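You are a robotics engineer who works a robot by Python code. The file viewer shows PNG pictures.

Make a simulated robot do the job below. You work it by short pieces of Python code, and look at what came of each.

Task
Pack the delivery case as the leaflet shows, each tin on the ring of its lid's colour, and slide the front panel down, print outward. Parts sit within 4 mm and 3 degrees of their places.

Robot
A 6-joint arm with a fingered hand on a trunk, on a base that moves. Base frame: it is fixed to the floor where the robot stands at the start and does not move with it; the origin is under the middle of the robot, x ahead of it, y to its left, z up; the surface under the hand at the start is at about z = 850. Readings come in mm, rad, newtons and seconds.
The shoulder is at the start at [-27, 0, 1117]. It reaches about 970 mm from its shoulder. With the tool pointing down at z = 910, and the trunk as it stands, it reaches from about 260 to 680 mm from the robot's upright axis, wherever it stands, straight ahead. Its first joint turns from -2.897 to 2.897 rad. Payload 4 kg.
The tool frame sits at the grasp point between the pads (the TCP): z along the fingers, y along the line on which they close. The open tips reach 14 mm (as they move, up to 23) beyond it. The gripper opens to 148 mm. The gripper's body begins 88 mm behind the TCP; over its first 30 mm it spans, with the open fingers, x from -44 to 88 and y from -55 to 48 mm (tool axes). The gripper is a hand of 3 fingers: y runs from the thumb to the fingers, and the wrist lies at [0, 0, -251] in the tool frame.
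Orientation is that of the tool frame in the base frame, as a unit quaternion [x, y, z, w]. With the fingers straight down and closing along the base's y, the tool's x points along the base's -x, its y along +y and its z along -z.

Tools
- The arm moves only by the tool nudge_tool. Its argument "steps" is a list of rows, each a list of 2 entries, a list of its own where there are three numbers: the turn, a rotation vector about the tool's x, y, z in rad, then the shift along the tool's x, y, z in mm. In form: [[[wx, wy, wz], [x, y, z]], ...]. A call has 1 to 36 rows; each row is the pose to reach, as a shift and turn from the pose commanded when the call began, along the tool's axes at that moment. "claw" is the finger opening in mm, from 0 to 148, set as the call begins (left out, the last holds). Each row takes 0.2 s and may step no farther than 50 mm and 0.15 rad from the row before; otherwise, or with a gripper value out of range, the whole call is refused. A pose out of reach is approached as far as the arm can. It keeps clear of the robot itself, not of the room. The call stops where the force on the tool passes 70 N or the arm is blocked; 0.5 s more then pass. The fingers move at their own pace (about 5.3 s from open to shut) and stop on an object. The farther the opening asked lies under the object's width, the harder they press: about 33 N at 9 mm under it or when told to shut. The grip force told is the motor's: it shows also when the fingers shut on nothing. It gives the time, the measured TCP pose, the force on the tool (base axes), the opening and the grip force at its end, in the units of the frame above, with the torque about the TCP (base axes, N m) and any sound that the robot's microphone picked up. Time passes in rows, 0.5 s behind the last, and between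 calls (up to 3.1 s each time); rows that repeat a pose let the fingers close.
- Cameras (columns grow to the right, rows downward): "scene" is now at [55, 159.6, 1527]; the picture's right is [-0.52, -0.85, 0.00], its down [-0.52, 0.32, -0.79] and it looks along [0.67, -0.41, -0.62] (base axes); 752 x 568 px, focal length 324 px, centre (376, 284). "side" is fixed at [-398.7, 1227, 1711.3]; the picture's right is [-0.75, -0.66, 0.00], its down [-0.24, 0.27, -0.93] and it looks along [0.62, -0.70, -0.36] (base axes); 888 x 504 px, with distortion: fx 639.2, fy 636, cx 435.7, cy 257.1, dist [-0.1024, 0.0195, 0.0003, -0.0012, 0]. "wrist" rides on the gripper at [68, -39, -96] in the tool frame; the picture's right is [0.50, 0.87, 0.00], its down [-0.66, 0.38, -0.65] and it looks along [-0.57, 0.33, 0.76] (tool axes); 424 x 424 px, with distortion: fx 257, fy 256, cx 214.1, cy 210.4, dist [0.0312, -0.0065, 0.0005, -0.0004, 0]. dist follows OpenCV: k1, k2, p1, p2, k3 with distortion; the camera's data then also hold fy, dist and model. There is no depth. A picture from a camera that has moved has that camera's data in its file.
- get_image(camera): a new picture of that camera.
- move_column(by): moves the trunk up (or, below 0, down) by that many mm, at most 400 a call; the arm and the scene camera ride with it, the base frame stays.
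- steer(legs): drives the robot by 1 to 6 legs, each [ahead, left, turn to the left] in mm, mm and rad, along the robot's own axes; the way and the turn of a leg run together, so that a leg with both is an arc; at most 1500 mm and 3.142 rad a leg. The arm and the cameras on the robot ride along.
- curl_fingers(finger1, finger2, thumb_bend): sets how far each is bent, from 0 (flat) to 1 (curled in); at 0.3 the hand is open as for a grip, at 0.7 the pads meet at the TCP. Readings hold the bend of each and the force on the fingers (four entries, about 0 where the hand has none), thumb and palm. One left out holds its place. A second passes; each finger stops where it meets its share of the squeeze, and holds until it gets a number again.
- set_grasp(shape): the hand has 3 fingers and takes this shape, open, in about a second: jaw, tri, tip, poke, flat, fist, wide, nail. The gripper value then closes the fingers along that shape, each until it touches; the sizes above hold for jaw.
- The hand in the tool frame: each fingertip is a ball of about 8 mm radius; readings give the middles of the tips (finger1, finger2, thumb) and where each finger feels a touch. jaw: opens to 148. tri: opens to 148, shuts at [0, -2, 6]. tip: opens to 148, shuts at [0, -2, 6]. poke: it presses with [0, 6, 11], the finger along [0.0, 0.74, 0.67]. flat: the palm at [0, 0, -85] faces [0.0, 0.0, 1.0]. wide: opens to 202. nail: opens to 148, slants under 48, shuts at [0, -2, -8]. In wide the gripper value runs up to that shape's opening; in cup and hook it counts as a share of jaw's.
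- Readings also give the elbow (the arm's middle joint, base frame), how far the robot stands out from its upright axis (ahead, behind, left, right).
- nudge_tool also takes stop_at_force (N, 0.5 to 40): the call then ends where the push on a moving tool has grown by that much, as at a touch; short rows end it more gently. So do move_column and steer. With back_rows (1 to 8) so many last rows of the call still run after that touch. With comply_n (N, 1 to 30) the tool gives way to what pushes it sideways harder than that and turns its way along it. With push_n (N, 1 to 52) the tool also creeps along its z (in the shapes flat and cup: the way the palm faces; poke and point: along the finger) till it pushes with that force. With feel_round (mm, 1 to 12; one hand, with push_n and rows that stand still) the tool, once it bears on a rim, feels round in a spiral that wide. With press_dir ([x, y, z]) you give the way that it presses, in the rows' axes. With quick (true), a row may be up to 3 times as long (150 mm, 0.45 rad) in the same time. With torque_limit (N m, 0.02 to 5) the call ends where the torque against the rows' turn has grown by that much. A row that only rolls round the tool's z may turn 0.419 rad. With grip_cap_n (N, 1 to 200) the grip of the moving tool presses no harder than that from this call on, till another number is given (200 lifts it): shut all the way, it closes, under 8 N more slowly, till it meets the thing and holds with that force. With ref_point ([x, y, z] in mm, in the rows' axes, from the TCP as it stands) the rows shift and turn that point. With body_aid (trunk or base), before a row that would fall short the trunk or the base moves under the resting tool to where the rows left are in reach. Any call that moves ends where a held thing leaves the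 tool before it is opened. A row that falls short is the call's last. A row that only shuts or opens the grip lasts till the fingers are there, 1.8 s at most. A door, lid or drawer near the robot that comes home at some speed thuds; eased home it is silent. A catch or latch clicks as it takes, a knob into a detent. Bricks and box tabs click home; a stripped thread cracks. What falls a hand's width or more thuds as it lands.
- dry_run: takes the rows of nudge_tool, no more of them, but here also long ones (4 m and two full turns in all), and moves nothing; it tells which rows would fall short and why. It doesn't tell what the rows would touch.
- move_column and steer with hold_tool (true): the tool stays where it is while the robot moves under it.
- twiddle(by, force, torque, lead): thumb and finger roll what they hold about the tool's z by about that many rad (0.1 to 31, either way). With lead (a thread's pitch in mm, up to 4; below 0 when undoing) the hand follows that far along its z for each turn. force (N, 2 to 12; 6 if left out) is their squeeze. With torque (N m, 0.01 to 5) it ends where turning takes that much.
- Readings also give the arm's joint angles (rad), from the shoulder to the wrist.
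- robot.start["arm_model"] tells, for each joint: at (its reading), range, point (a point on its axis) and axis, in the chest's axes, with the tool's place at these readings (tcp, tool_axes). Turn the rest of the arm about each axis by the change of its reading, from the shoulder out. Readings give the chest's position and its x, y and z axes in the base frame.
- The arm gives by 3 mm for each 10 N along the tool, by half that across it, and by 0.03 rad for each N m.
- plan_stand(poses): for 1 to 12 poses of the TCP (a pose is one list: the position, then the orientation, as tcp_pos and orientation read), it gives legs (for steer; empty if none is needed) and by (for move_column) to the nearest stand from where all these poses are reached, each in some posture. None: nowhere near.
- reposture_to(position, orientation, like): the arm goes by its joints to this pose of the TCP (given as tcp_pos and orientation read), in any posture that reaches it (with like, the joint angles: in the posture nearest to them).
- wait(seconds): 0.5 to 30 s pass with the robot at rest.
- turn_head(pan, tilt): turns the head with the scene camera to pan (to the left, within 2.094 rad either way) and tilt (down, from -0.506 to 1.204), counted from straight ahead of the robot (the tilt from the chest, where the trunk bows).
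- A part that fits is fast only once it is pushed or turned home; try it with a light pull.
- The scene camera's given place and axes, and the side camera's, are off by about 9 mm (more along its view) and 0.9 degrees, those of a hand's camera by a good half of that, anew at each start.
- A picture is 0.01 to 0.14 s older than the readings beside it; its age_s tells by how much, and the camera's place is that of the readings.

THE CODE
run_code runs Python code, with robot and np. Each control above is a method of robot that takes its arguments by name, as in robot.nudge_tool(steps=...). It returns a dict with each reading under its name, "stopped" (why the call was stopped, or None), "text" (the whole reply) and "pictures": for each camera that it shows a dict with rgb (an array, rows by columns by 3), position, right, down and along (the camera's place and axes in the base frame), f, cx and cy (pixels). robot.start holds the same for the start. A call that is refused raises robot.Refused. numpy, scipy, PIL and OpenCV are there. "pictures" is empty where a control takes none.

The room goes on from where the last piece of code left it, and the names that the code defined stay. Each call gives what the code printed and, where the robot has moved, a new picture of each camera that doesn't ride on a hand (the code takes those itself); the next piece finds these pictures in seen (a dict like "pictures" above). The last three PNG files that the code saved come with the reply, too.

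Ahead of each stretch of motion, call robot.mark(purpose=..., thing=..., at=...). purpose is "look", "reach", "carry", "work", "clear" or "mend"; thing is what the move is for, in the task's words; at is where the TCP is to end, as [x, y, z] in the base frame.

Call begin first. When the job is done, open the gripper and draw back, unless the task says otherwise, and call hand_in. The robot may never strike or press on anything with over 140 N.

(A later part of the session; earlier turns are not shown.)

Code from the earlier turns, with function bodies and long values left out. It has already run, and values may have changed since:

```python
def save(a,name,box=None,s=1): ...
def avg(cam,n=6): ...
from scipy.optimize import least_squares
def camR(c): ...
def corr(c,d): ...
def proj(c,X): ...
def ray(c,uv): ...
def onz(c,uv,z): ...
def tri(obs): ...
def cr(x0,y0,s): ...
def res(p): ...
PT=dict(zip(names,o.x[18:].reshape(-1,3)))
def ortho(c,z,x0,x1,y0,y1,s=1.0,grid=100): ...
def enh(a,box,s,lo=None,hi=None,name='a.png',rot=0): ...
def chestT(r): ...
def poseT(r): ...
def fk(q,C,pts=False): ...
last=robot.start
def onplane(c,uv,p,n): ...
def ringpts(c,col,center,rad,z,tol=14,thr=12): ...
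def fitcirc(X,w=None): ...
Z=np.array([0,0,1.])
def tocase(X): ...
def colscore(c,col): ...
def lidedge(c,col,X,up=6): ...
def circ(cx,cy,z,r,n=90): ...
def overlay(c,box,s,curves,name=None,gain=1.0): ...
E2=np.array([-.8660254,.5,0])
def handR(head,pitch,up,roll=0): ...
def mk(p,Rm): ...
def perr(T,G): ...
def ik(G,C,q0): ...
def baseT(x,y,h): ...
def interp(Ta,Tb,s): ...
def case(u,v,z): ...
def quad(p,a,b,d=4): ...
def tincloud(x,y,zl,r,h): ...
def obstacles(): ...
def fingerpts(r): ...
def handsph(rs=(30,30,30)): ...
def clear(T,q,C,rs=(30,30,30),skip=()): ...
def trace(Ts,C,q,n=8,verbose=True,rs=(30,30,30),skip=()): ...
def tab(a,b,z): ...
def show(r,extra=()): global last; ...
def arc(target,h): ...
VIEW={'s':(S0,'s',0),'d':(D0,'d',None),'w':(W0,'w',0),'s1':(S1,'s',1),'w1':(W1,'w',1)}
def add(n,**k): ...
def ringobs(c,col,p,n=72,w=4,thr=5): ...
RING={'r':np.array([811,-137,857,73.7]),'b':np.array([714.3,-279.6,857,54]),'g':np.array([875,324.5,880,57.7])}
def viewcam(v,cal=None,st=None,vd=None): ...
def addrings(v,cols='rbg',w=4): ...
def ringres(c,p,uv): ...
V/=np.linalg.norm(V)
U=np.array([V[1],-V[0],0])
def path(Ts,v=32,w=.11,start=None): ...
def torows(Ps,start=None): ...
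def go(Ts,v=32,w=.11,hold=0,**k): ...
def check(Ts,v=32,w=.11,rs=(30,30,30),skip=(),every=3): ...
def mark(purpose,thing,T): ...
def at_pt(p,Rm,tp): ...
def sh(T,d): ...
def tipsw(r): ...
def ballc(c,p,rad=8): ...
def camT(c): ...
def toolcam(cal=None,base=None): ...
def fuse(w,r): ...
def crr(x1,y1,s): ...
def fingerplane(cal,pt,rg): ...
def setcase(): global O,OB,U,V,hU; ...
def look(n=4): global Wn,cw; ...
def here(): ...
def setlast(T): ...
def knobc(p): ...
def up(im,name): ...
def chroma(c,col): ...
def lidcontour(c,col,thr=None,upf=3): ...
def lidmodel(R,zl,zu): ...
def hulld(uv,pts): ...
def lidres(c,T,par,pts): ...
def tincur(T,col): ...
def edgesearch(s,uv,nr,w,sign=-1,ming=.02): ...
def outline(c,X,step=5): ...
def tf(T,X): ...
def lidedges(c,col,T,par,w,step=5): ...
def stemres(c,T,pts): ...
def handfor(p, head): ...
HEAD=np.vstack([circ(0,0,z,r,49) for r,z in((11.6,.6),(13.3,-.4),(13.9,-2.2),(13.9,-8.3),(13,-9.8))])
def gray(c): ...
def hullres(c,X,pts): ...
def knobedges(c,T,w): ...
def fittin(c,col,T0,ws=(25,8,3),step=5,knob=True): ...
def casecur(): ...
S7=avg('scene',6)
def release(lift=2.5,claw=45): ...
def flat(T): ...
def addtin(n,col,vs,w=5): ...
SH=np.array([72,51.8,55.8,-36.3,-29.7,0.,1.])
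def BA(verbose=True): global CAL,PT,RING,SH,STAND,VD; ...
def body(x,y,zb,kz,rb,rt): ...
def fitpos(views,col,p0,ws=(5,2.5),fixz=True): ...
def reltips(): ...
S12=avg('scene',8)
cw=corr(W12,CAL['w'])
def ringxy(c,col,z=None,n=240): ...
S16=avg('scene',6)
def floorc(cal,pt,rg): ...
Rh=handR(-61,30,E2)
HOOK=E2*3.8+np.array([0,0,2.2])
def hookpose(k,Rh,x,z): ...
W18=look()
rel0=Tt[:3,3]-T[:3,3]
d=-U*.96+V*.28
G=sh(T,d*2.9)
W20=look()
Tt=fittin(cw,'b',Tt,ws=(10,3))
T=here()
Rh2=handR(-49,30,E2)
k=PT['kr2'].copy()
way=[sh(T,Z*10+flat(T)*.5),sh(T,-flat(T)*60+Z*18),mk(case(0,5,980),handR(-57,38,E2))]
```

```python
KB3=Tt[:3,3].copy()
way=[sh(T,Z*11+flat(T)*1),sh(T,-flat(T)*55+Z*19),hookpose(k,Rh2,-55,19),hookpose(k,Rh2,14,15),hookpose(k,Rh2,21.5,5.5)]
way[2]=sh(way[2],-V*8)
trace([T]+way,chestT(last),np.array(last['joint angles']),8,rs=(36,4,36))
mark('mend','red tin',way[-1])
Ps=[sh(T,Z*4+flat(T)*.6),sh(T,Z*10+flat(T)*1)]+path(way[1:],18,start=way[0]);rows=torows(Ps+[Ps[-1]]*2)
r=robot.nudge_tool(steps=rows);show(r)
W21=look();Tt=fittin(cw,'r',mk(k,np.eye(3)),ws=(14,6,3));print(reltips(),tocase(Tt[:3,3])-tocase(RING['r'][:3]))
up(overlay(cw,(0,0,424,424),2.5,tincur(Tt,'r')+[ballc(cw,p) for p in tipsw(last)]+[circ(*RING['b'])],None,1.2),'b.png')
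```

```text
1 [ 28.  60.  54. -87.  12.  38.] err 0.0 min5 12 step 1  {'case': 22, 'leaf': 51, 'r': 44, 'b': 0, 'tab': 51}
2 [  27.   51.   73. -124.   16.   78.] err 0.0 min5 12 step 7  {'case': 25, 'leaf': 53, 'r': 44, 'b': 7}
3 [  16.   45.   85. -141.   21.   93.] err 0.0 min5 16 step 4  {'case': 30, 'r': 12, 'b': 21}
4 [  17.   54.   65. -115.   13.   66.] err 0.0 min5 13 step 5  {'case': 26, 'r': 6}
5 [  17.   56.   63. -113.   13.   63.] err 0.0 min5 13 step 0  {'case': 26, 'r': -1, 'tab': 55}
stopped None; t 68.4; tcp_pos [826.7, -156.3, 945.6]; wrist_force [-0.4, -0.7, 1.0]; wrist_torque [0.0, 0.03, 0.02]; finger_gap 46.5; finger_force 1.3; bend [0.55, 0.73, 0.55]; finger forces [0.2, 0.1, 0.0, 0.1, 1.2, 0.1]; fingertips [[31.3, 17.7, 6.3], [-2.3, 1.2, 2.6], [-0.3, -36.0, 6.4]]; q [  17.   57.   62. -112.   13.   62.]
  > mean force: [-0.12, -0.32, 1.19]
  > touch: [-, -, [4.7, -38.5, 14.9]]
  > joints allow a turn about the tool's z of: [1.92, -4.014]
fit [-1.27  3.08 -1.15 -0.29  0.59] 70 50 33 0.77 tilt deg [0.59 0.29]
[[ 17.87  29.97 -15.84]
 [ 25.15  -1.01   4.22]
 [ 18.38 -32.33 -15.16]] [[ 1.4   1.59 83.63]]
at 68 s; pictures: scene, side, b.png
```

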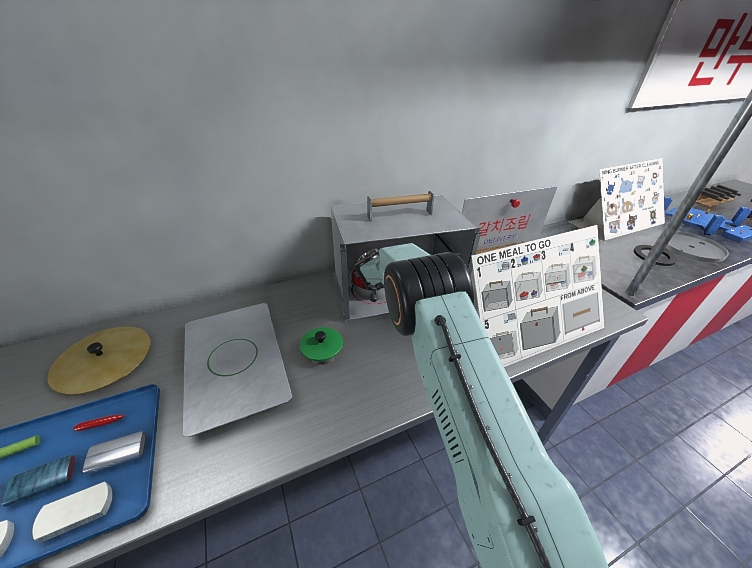

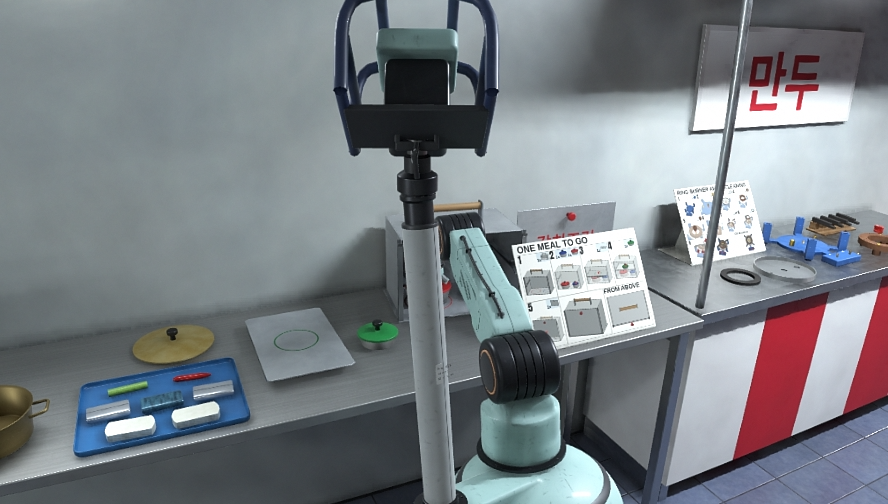

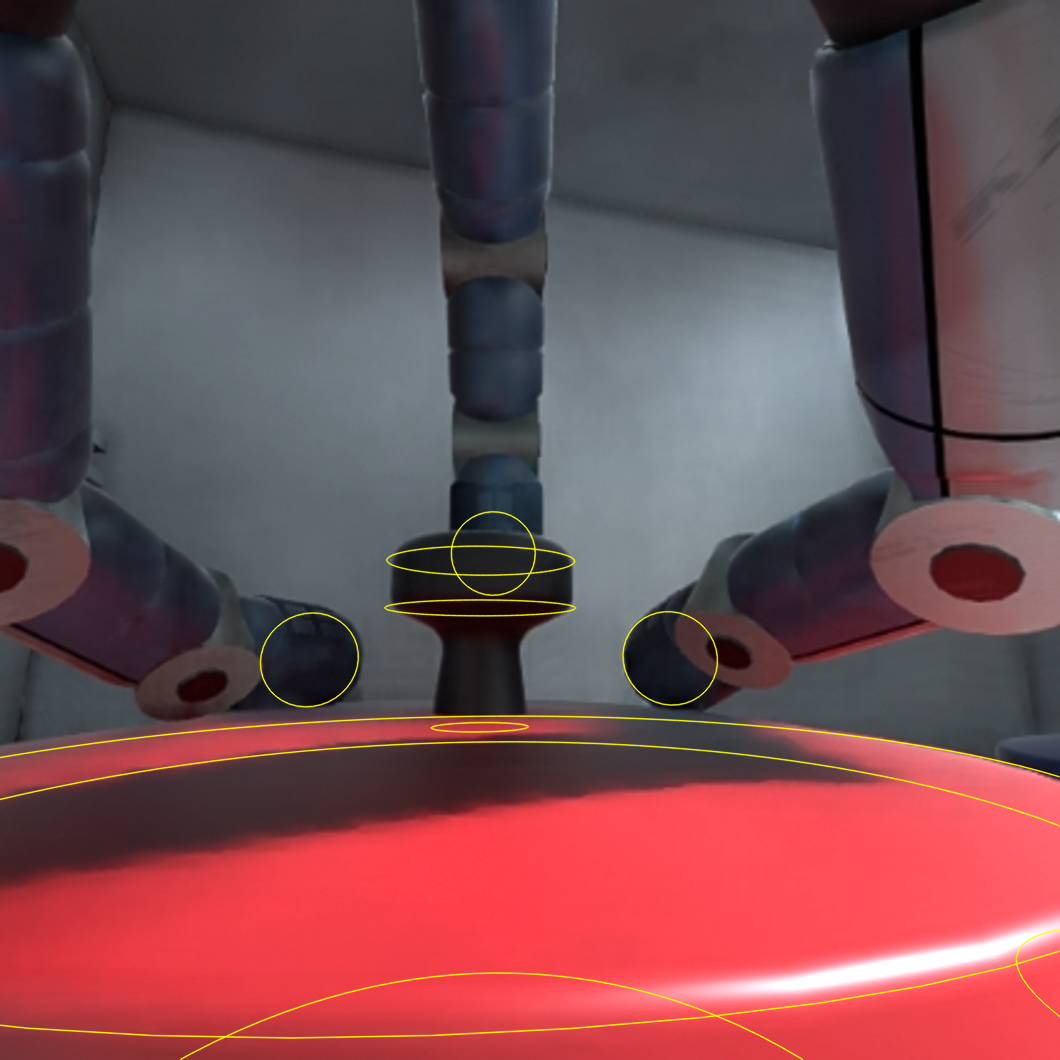

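```python
T=here();setlast(T);d=-U+V*.1
G=sh(T,d*8.3+Z*1);mark('mend','red tin',G)
r=go([sh(T,d*2+Z*1),G],v=1.8,hold=1)
W22=look();print('hand',tocase(here()[:3,3])-tocase(T[:3,3]))
a=overlay(cw,(150,120,300,230),6,[],None,2)[::-1,::-1];b=overlay(W20,(150,120,300,230),6,[],None,2)[::-1,::-1]
save(np.vstack([a,b]),'a.png')
T=here();setlast(T);out=mk(case(-50,80,985),handR(-57,36,E2))
mark('clear','red tin',out)
Ps=[sh(T,Z*4+flat(T)*.6),sh(T,Z*10+flat(T)*1)];Ps+=path([sh(T,-flat(T)*55+Z*19),out],22,start=Ps[-1])
r=robot.nudge_tool(steps=torows(Ps+[Ps[-1]]));show(r)
W23=look()
for c_ in 'rb': PT['k'+c_+'3']=np.r_[RING[c_][:2],PT['k'+c_+'2'][2]]
VIEW['w23']=(W23,'w',1);VIEW['w20']=(W20,'w',1);VIEW['w18']=(W18,'w',1);addrings('w23','rb',5)
addtin('kr3','r',['w23'],5);addtin('kb3','b',['w23','w20'],5);addtin('kb2','b',['w18'],5)
def floorc2(cal,pt,rg): return np.repeat([(pt['kb3'][2]-pt['kb2'][2])/.1,(pt['kr3'][2]-pt['kr2'][2])/.1],6)
EXTRA=[fingerplane,floorc,floorc2];BA(())
for c_ in 'rb': print(c_,tocase(PT['k'+c_+'2'])-tocase(RING[c_][:3]),tocase(PT['k'+c_+'3'])-tocase(RING[c_][:3]))
enh(W23['rgb'],(80,10,380,200),5,10,190,'b.png',180)
```

```text
stopped None; t 70.5; tcp_pos [820.0, -149.1, 949.3]; wrist_force [0.8, 0.3, 5.0]; wrist_torque [-0.02, -0.01, 0.04]; finger_gap 46.6; finger_force 2.3; bend [0.55, 0.73, 0.55]; finger forces [0.1, 4.7, 0.0, 0.0, 0.1, 0.0]; fingertips [[31.3, 17.7, 6.3], [-1.9, 0.7, 3.0], [-0.3, -36.0, 6.4]]; q [  17.   55.   65. -118.   14.   68.]
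  > touch: [-, [3.3, -1.8, 3.6], -]
  > joints allow a turn about the tool's z of: [1.745, -4.189]
rows 8 err mm [0.07 2.45 2.59] deg [-0.2  -0.14  0.04]
hand [[-8.84  1.7   3.36]]
stopped None; t 73.8; tcp_pos [680.4, -46.7, 983.5]; wrist_force [-0.1, -0.8, 0.2]; wrist_torque [-0.01, -0.01, 0.0]; finger_gap 46.6; finger_force 0.0; bend [0.55, 0.73, 0.55]; finger forces [0.0, 0.1, 0.0, 0.0, 0.0, 0.0]; fingertips [[31.3, 17.7, 6.3], [-1.7, 1.2, 1.6], [-0.3, -36.0, 6.4]]; q [  14.   31.  105. -123.   24.   84.]
  > joints allow a turn about the tool's z of: [1.571, -4.363]
w23 r 44 | w23 b 37 | 
cost 520.7839798028449 3222 2 [ 71.44  51.66  55.66 -35.52 -29.18  -0.12   0.98]
s [ 8.56 -5.36 11.28  0.23  0.9  -0.38]
d [ 0.56  3.9  10.48  0.01  0.74 -0.2 ]
w [-5.6  -0.12  4.56 -0.28  0.04 -0.19]
{0: array([ 0.37, -0.02,  0.01])}
{'r': array([ 810.83, -140.18,  859.18,   72.78]), 'b': array([ 716.26, -280.99,  859.06,   53.53]), 'g': array([876.59, 318.98, 880.45,  57.43])}
{'w10': array([-0.66,  0.52,  0.12,  0.17, -0.02, -0.03]), 'w23': array([-0.16,  0.23, -0.09, -0.07,  0.01,  0.04]), 'w20': array([-0.03, -0.21,  0.35,  0.05,  0.01, -0.06]), 'w18': array([-0.19, -0.35, -0.55,  0.07, -0.  , -0.01])}
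r [[ 4.18 -0.29 84.61]] [[ 4.05 -0.01 84.61]]
b [[ 3.4  -1.25 78.72]] [[-0.25 -0.98 78.73]]
at 74 s; pictures: scene, side, a.png, b.png
```

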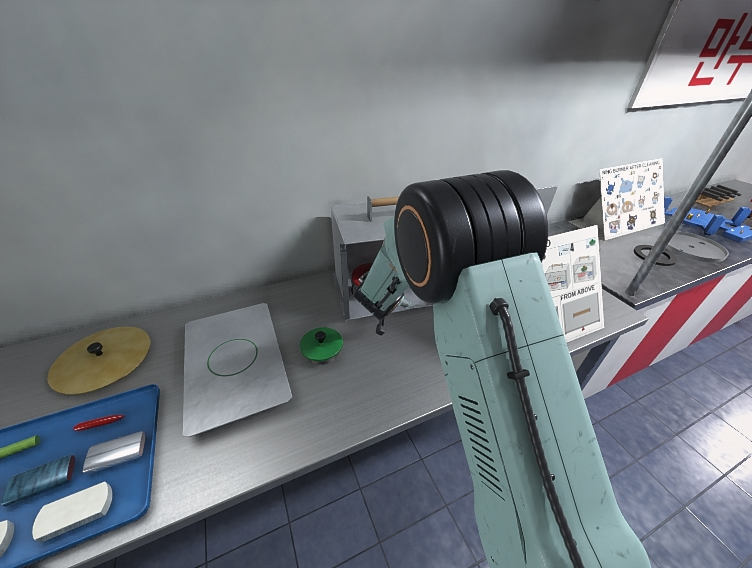

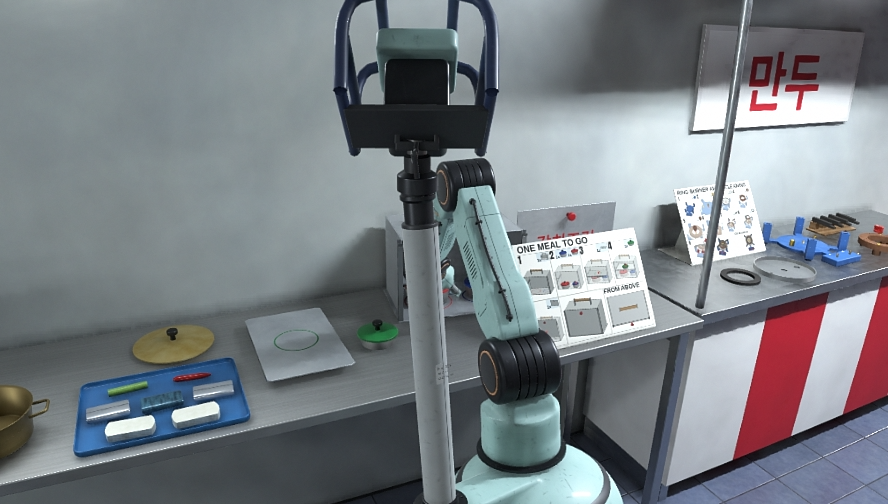

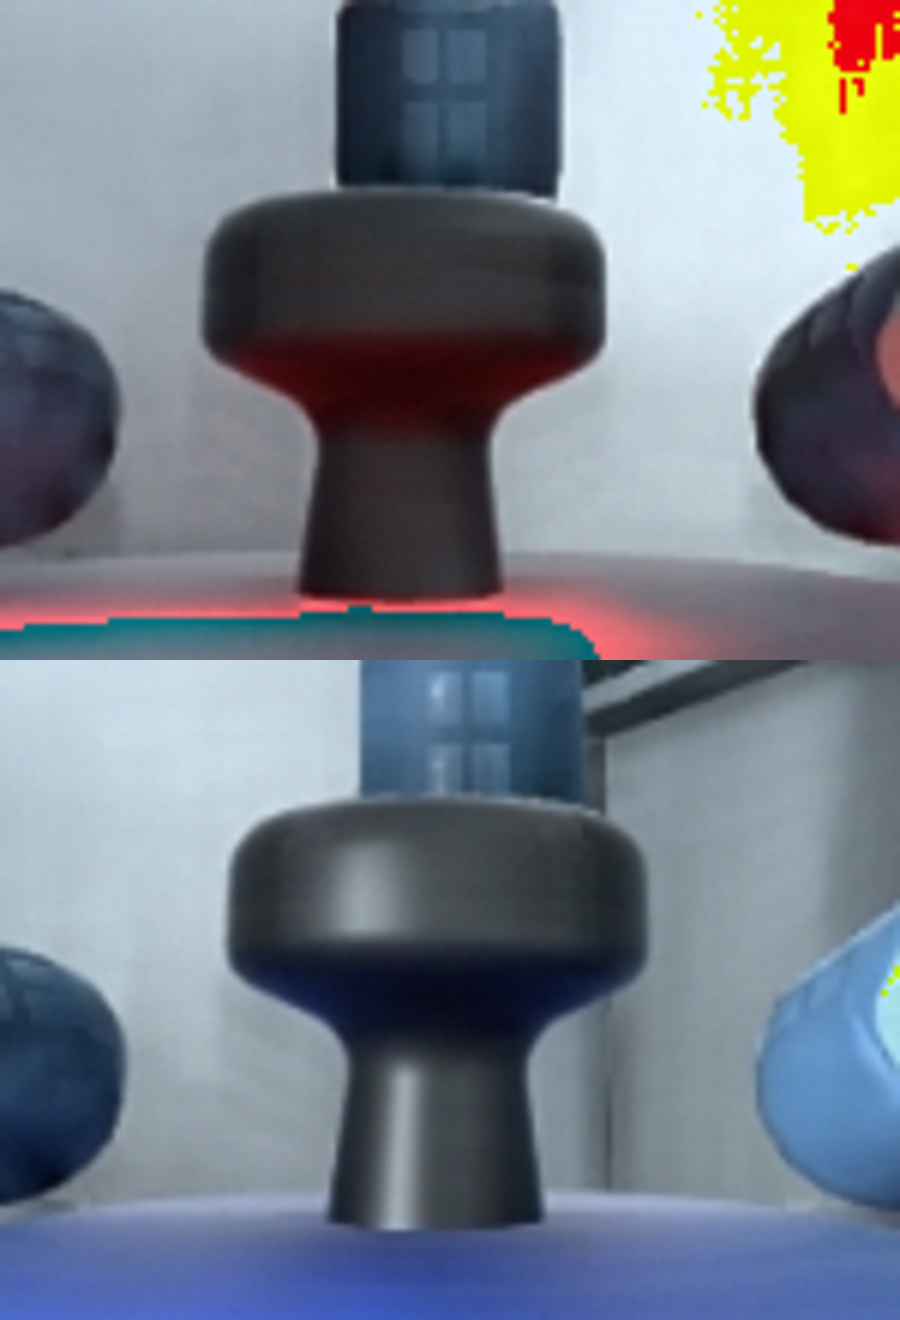

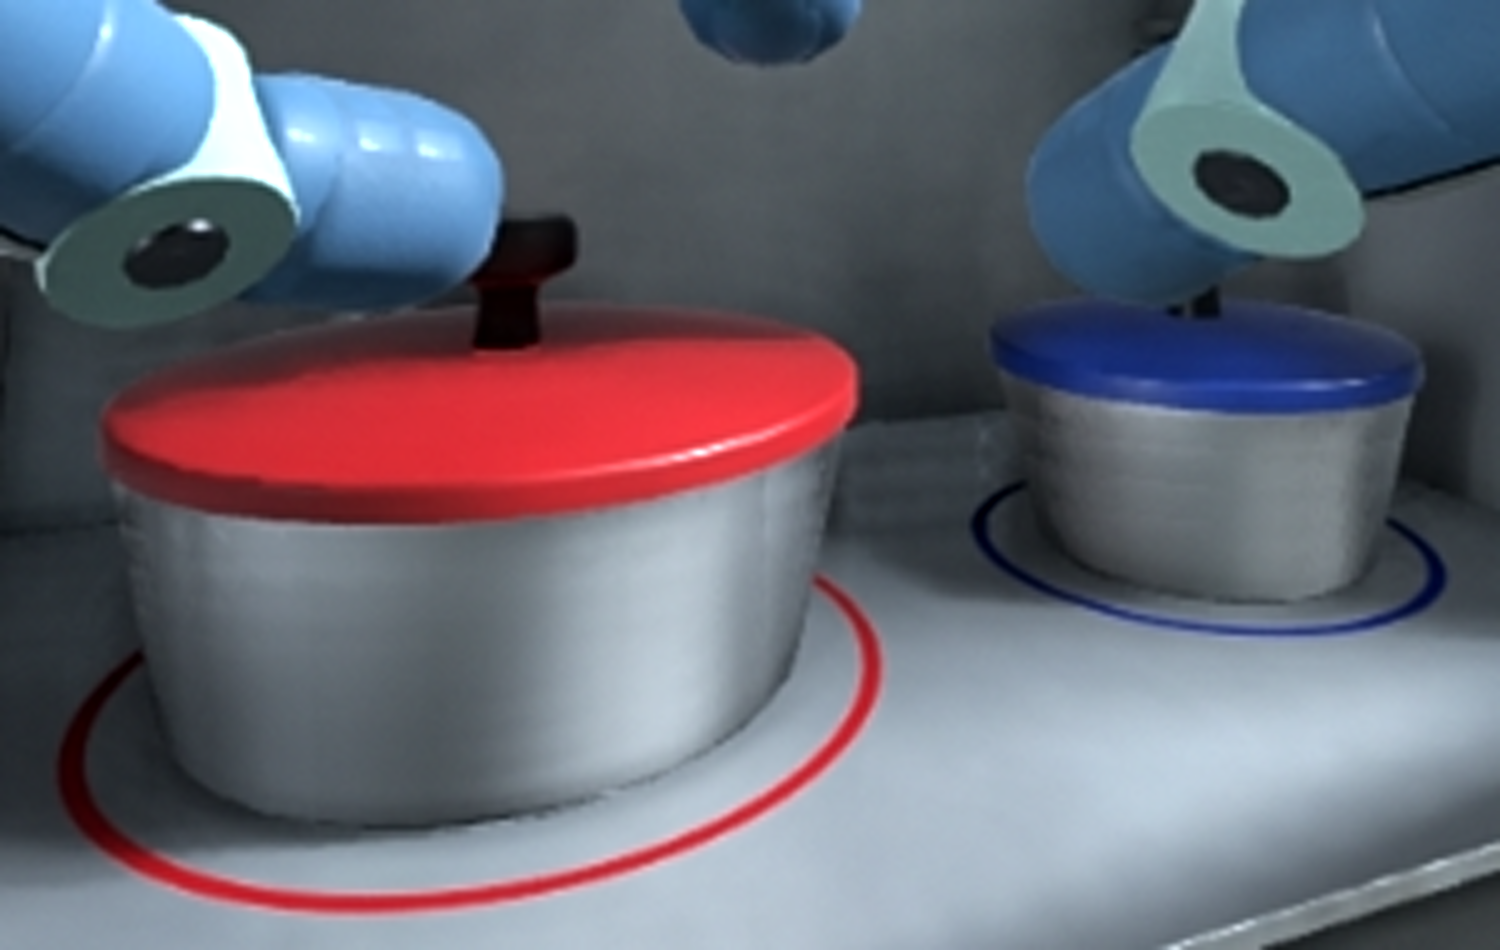

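```python
keep=camT(viewcam('w23'))@np.linalg.inv(camT(toolcam()));k=PT['kr3'].copy()
mark('mend','red tin',mk(k,Rh2))
r=robot.curl_fingers(finger2=0.81);show(r);setlast(keep)
W24=look()
up(overlay(cw,(0,0,424,424),2.5,[ballc(cw,p) for p in tipsw(last)],None,1.2),'b.png')
```

```text
stopped None; t 74.6; tcp_pos [680.4, -46.8, 983.6]; wrist_force [-0.5, -0.4, -0.8]; wrist_torque [0.01, -0.02, -0.01]; finger_gap 46.6; finger_force 0.1; bend [0.55, 0.8, 0.55]; finger forces [0.0, 0.0, 0.0, 0.0, 0.1, 0.1]; fingertips [[31.3, 17.7, 6.3], [7.7, -3.6, -9.1], [-0.3, -36.0, 6.4]]; q [  14.   31.  105. -123.   24.   84.]
  > mean force: [0.08, -0.12, -0.01]
at 75 s; pictures: scene, side, b.png
```

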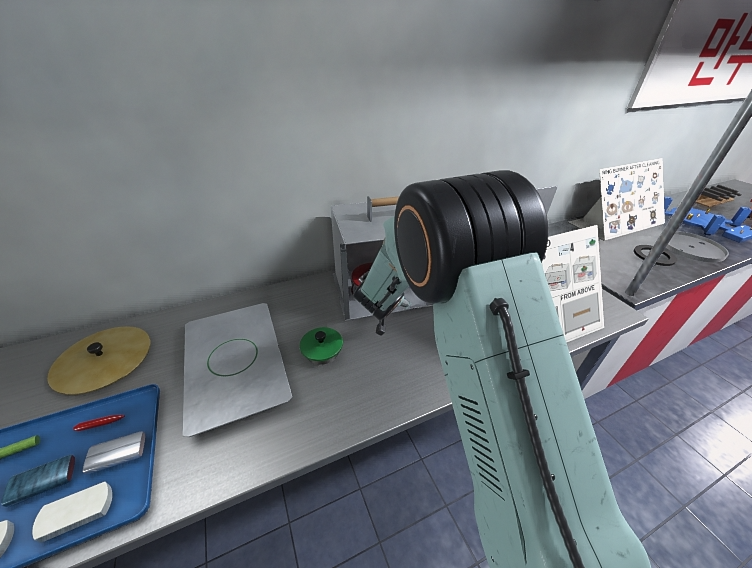

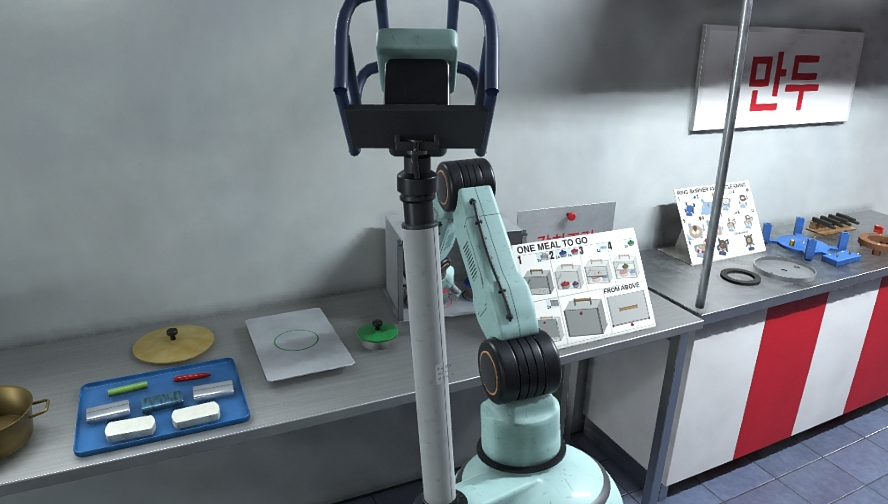

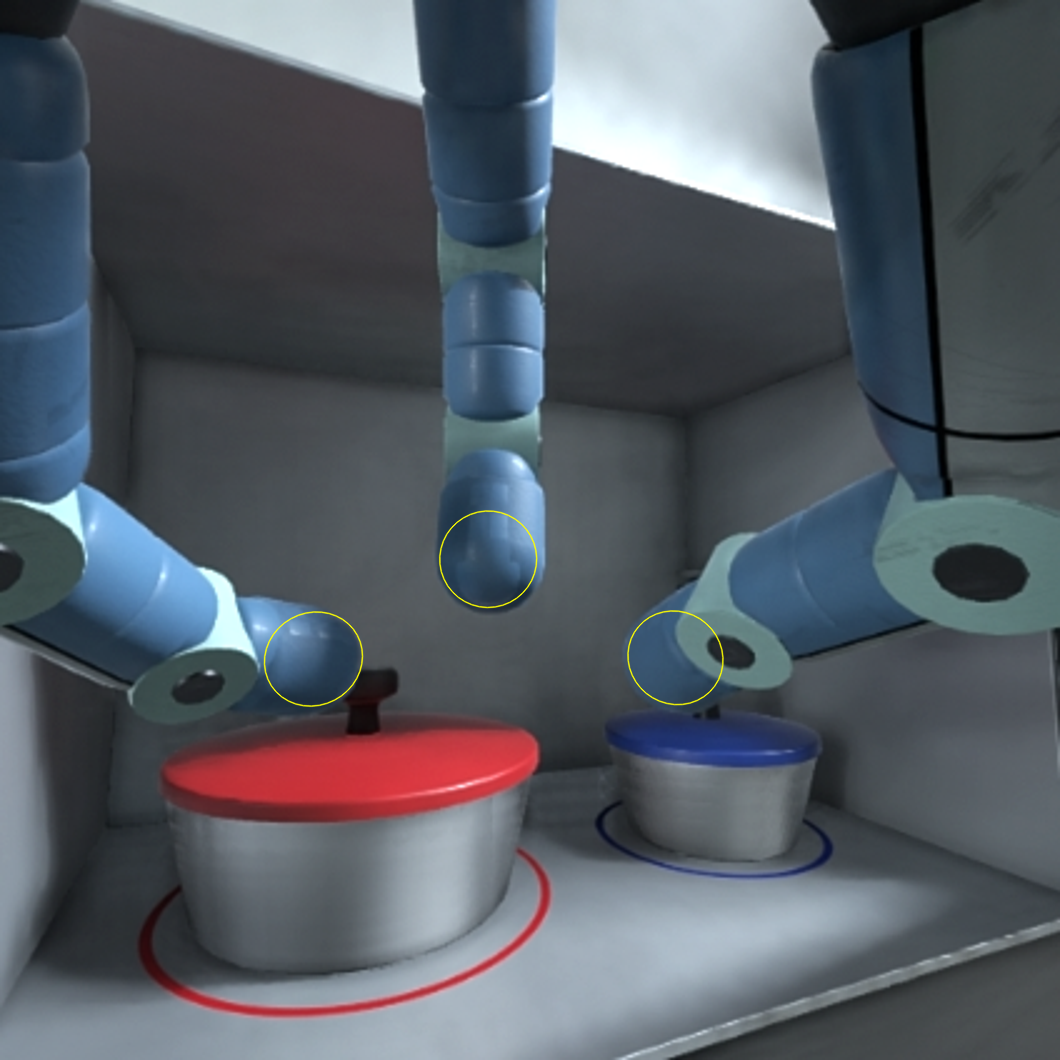

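```python
HOOK=-E2*9+np.array([0,0,-10.]);Rh2=handR(-48,29,E2)
way=[hookpose(k,Rh2,-45,20),hookpose(k,Rh2,18,14),hookpose(k,Rh2,26,1)]
trace([poseT(last)]+way,chestT(last),np.array(last['joint angles']),8,rs=(36,4,36))
mark('mend','red tin',way[-1])
r=go(way,v=18,hold=2)
def knobrel(c):
    # knob's top from the head's two sides and the stem's foot
    g=gray(c);T=mk(k,np.eye(3));p=k.copy()
    for w in(12,4):
        T=mk(p,np.eye(3));uv,nr=outline(c,tf(T,HEAD*SH[6]),1.5);m=(nr[:,1]>-.3);eh=edgesearch(c['rgb'].astype(np.float32).max(2),uv[m],nr[m],w,1,8)
        p=least_squares(lambda x:hullres(c,HEAD*SH[6]+x,eh),p,loss='soft_l1',f_scale=.5).x
    return p
W25=look();Tt=mk(knobrel(cw),np.eye(3));print(reltips(),tocase(Tt[:3,3])-tocase(RING['r'][:3]));T25=here();rel25=Tt[:3,3]-T25[:3,3]
T=here();setlast(T)
r=go([sh(T,-U*8)],v=1.5,hold=1,stop_at_force=1.2)
W26=look();Tt=mk(knobrel(cw),np.eye(3));print(reltips(),tocase(Tt[:3,3])-tocase(RING['r'][:3]),'hand',tocase(here()[:3,3])-tocase(T[:3,3]))
up(overlay(cw,(0,0,424,424),2.5,knobc(Tt[:3,3]),None,1.2),'b.png')
```

```text
1 [  16.   47.   79. -138.   18.   89.] err 0.0 min5 18 step 4  {'case': 28, 'r': 18}
2 [  18.   57.   59. -108.   11.   57.] err 0.0 min5 11 step 7  {'case': 16, 'r': 7}
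3 [  18.   60.   55. -105.   11.   54.] err 0.0 min5 11 step 1  {'case': 16, 'r': 0, 'tab': 53}
stopped None; t 77.9; tcp_pos [839.3, -170.7, 947.9]; wrist_force [0.5, 0.3, -0.2]; wrist_torque [-0.01, -0.03, -0.01]; finger_gap 46.6; finger_force 0.1; bend [0.55, 0.81, 0.55]; finger forces [0.0, 0.0, 0.1, 0.0, 0.0, 0.0]; fingertips [[31.3, 17.7, 6.3], [7.7, -3.6, -10.6], [-0.3, -36.0, 6.4]]; q [  18.   60.   55. -104.   11.   53.]
  > mean force: [0.29, 0.07, 0.02]
  > joints allow a turn about the tool's z of: [2.094, -3.84]
rows 16 err mm [-1.07  0.78  0.09] deg [-0.09  0.15  0.14]
[[ 36.09  30.02 -15.22]
 [ 26.13  -0.19   1.64]
 [ 36.53 -32.29 -14.62]] [[ 3.2   0.26 84.99]]
stopped stopped in row 9: the force on the tool changed by as much as was asked; the commanded pose now lies on the row's line, as far along as the tool got; t 80.6; tcp_pos [833.8, -168.2, 948.1]; wrist_force [1.1, -0.7, 0.4]; wrist_torque [0.02, 0.01, 0.01]; finger_gap 46.6; finger_force 0.7; bend [0.55, 0.82, 0.55]; finger forces [0.0, 2.2, 0.0, 0.0, 0.0, 0.0]; fingertips [[31.3, 17.7, 6.3], [8.9, -4.6, -10.8], [-0.3, -36.0, 6.4]]; q [  18.   58.   58. -113.   11.   62.]
  > touch: [-, [13.7, -5.5, -15.4], -]
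  > joints allow a turn about the tool's z of: [1.92, -4.014]
  > stopped in row 9: the force on the tool changed by as much as was asked; the commanded pose now lies on the row's line, as far along as the tool got
rows 9 err mm [ 1.03 -0.96  0.04] deg [ 0.12 -0.17  0.08]
[[ 31.06  26.97 -15.27]
 [ 20.17  -3.53   0.3 ]
 [ 31.45 -35.33 -14.78]] [[ 2.64  1.63 84.22]] hand [[-6.18 -0.28 -0.88]]
at 81 s; pictures: scene, side, b.png
```

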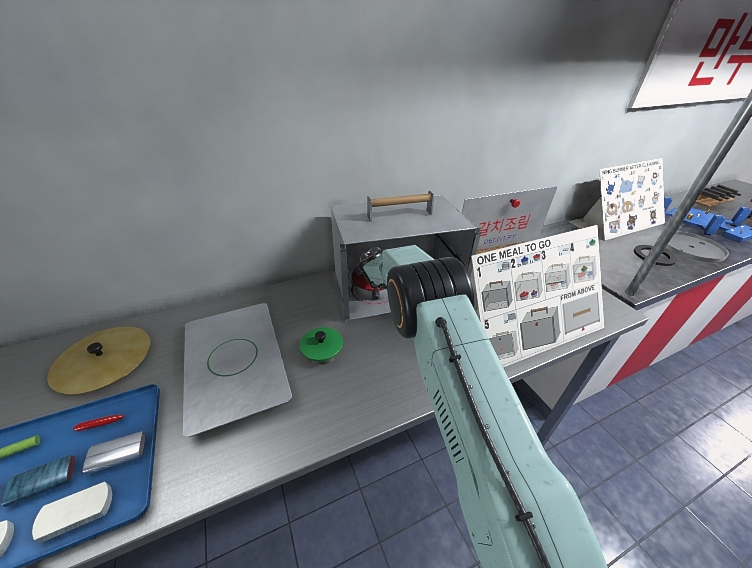

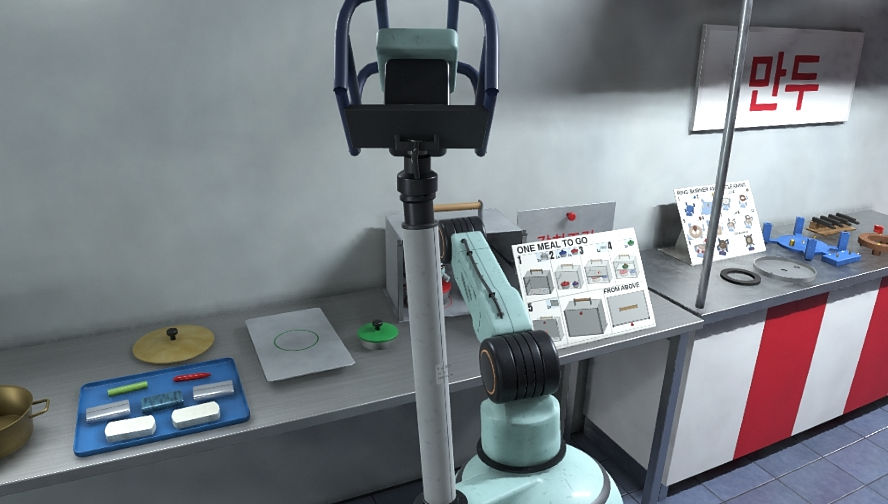

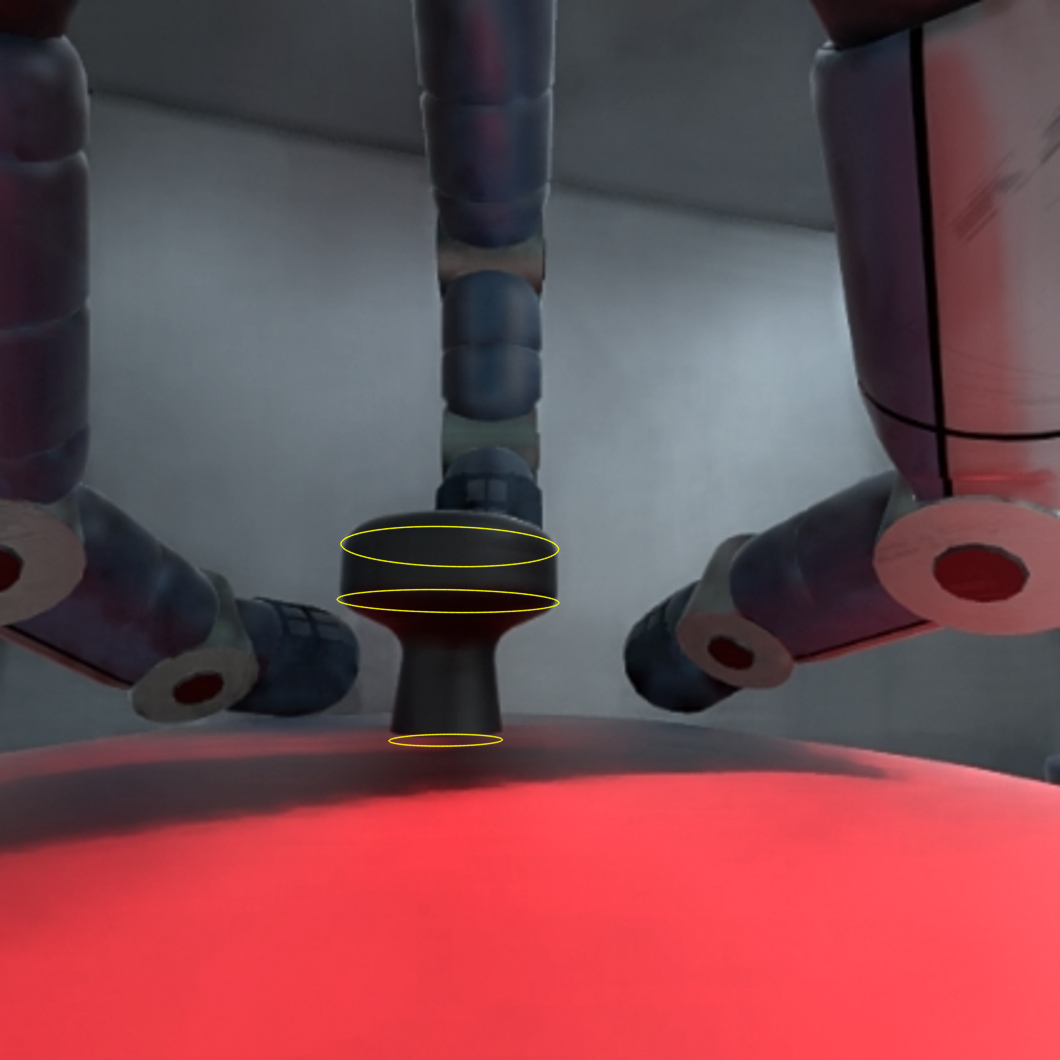

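```python
T=here();setlast(T);G=sh(T,-U*3.9);mark('mend','red tin',G)
r=go([G],v=1.3,hold=2)
W27=look();Tt=mk(knobrel(cw),np.eye(3));print(reltips(),tocase(Tt[:3,3])-tocase(RING['r'][:3]),'hand',tocase(here()[:3,3])-tocase(T[:3,3]),'tin moved',tocase(Tt[:3,3])-tocase(T25[:3,3]+rel25))
```

```text
stopped None; t 82.6; tcp_pos [829.9, -166.7, 949.4]; wrist_force [0.5, -0.8, 1.1]; wrist_torque [0.05, 0.02, 0.05]; finger_gap 46.6; finger_force 0.9; bend [0.55, 0.82, 0.55]; finger forces [0.1, 1.4, 0.0, 0.1, 0.0, 0.1]; fingertips [[31.3, 17.7, 6.3], [8.9, -4.6, -10.8], [-0.3, -36.0, 6.4]]; q [  18.   58.   60. -116.   12.   65.]
  > mean force: [0.92, -1.69, 0.05]
  > touch: [-, [13.6, -4.7, -15.1], -]
  > joints allow a turn about the tool's z of: [1.92, -4.189]
rows 7 err mm [-0.99 -0.37  2.22] deg [-0.13 -0.14 -0.05]
[[ 30.3   25.24 -13.91]
 [ 19.36  -5.26   1.62]
 [ 30.67 -37.07 -13.46]] [[-0.78  2.43 84.98]] hand [[-4.66 -0.69  2.11]] tin moved [[-3.98  2.17 -0.01]]
at 83 s; pictures: scene, side
```

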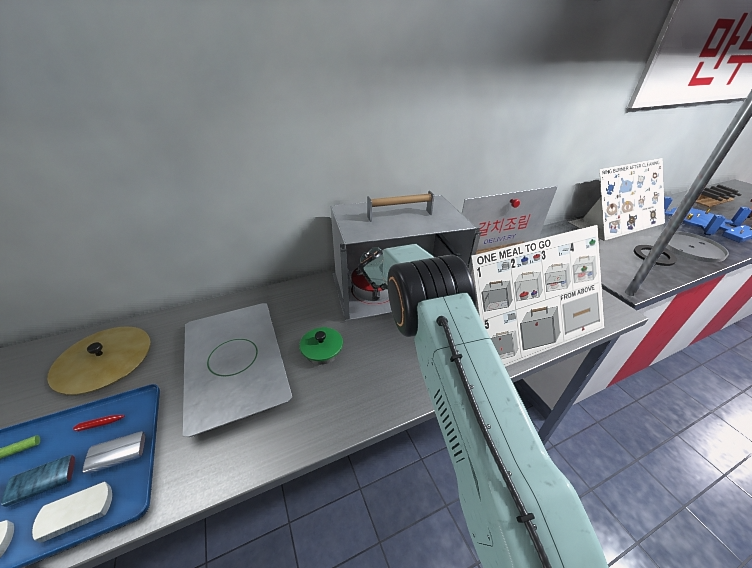

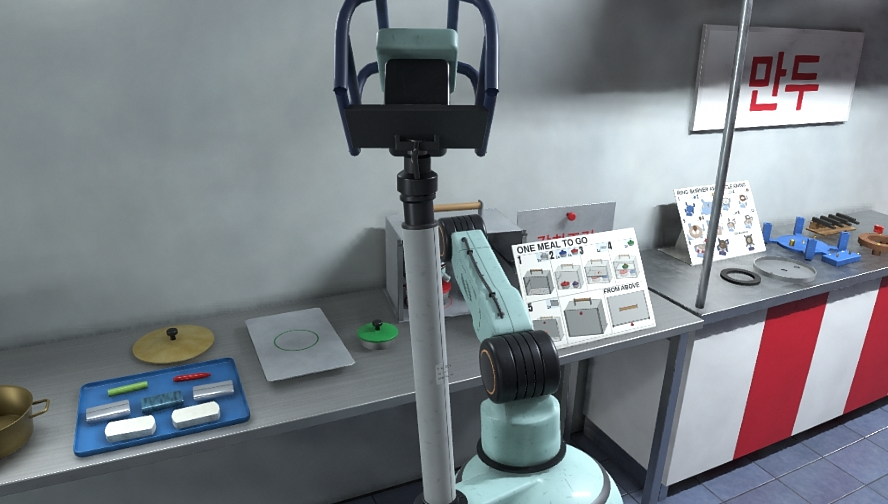

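```python
S27=avg('scene',12);D27=avg('side',12)
for s_ in(S7,S12,S16,S27):
    c_=dict(viewcam('s12'));c_['rgb']=s_['rgb'];p=fitpos([c_],'r',PT['kr3'],ws=(2.5,2));print(tocase(p)-tocase(RING['r'][:3]))
ims=[]
for s_ in(S7,S27):
    c_=dict(viewcam('s12'));c_['rgb']=s_['rgb'];ims.append(overlay(c_,(342,262,382,310),18,[circ(*RING['r'][:2],PT['kr3'][2]-35.5,71.4),circ(*RING['r'])],None,1.8))
save(np.hstack(ims),'a.png')
```

```text
[ 818.52 -146.05  943.78] [7] 0.001314431676746608
[[ 9.66 -0.67 84.6 ]]
[ 814.7  -143.77  943.77] [39] 0.06384107134012001
[[ 5.22 -0.87 84.6 ]]
[ 813.87 -144.07  943.78] [29] 0.060430229918351445
[[ 4.68 -1.57 84.6 ]]
[ 811.49 -140.23  943.78] [13] 0.00030377336179299164
[[ 0.59  0.32 84.61]]
at 83 s; pictures: a.png
```

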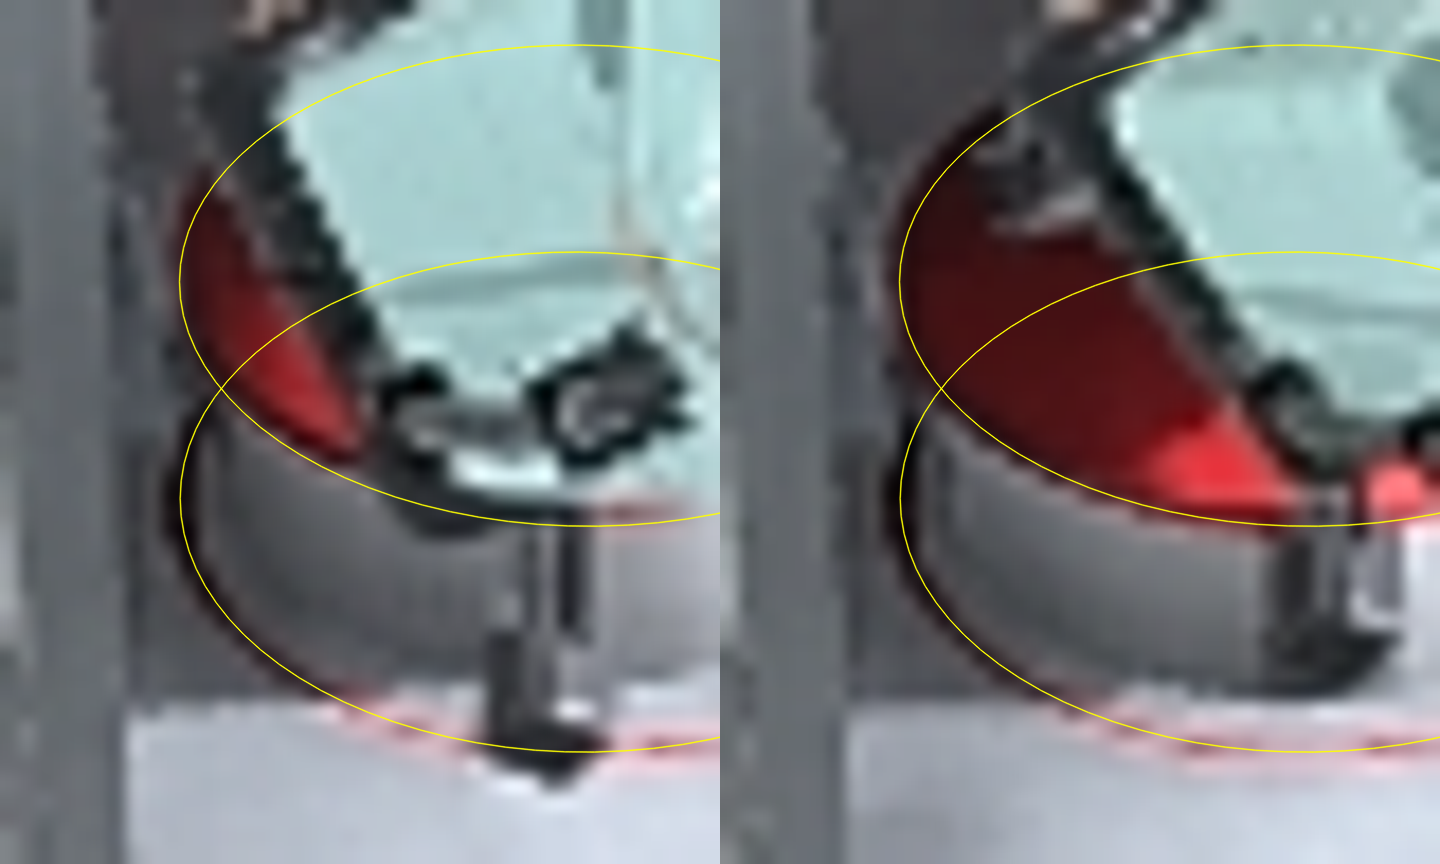

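```python
T=here();setlast(T);out=mk(case(-70,110,990),handR(-50,34,E2))
mark('clear','red tin',out)
Ps=[sh(T,Z*3+flat(T)*1.5),sh(T,Z*9+flat(T)*1.5),sh(T,Z*13-flat(T)*1)];Ps+=path([sh(T,-flat(T)*60+Z*21),out],24,start=Ps[-1])
r=robot.nudge_tool(steps=torows(Ps+[Ps[-1]]));show(r)
W28=look();PT['kr4']=np.r_[RING['r'][:2],PT['kr3'][2]];VIEW['w28']=(W28,'w',1);addrings('w28','rb',5);addtin('kr4','r',['w28'],5);addtin('kb3','b',['w28'],4)
def floorc3(cal,pt,rg): return np.repeat([(pt['kr4'][2]-pt['kr2'][2])/.1],6)
EXTRA=[fingerplane,floorc,floorc2,floorc3];BA(())
print(tocase(PT['kr4'])-tocase(RING['r'][:3]),tocase(PT['kb3'])-tocase(RING['b'][:3]))
enh(W28['rgb'],(0,0,424,424),3,5,200,'b.png',180)
```

```text
stopped None; t 86.0; tcp_pos [679.0, -10.3, 988.6]; wrist_force [0.0, -0.3, 0.1]; wrist_torque [0.03, -0.01, -0.02]; finger_gap 47.1; finger_force 0.1; bend [0.55, 0.81, 0.55]; finger forces [0.0, 0.1, 0.0, 0.0, 0.1, 0.0]; fingertips [[31.3, 17.7, 6.3], [8.1, -3.3, -10.0], [-0.3, -36.0, 6.4]]; q [  12.   27.  113. -142.   27.   99.]
  > joints allow a turn about the tool's z of: [1.222, -4.712]
w28 r 44 | w28 b 35 | 
cost 556.5091343064449 3367 2 [ 71.45  51.67  55.68 -35.52 -29.19  -0.13   0.98]
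s [ 8.5  -5.41 11.38  0.23  0.91 -0.37]
d [ 0.47  3.79 10.77  0.01  0.75 -0.2 ]
w [-5.58 -0.04  4.57 -0.28  0.04 -0.18]
{0: array([ 0.36, -0.02,  0.01])}
{'r': array([ 810.82, -140.19,  859.24,   72.77]), 'b': array([ 716.25, -280.95,  859.14,   53.52]), 'g': array([876.59, 318.91, 880.56,  57.41])}
{'w23': array([-0.16,  0.2 , -0.05, -0.07,  0.01,  0.03]), 'w20': array([-0.02, -0.25,  0.53,  0.05,  0.01, -0.06]), 'w18': array([-0.2 , -0.37, -0.59,  0.07, -0.  , -0.01]), 'w28': array([ 0.01,  0.32, -0.37, -0.04, -0.02,  0.05])}
[[ 0.07  1.25 84.54]] [[-0.05 -1.08 78.71]]
at 86 s; pictures: scene, side, b.png
```

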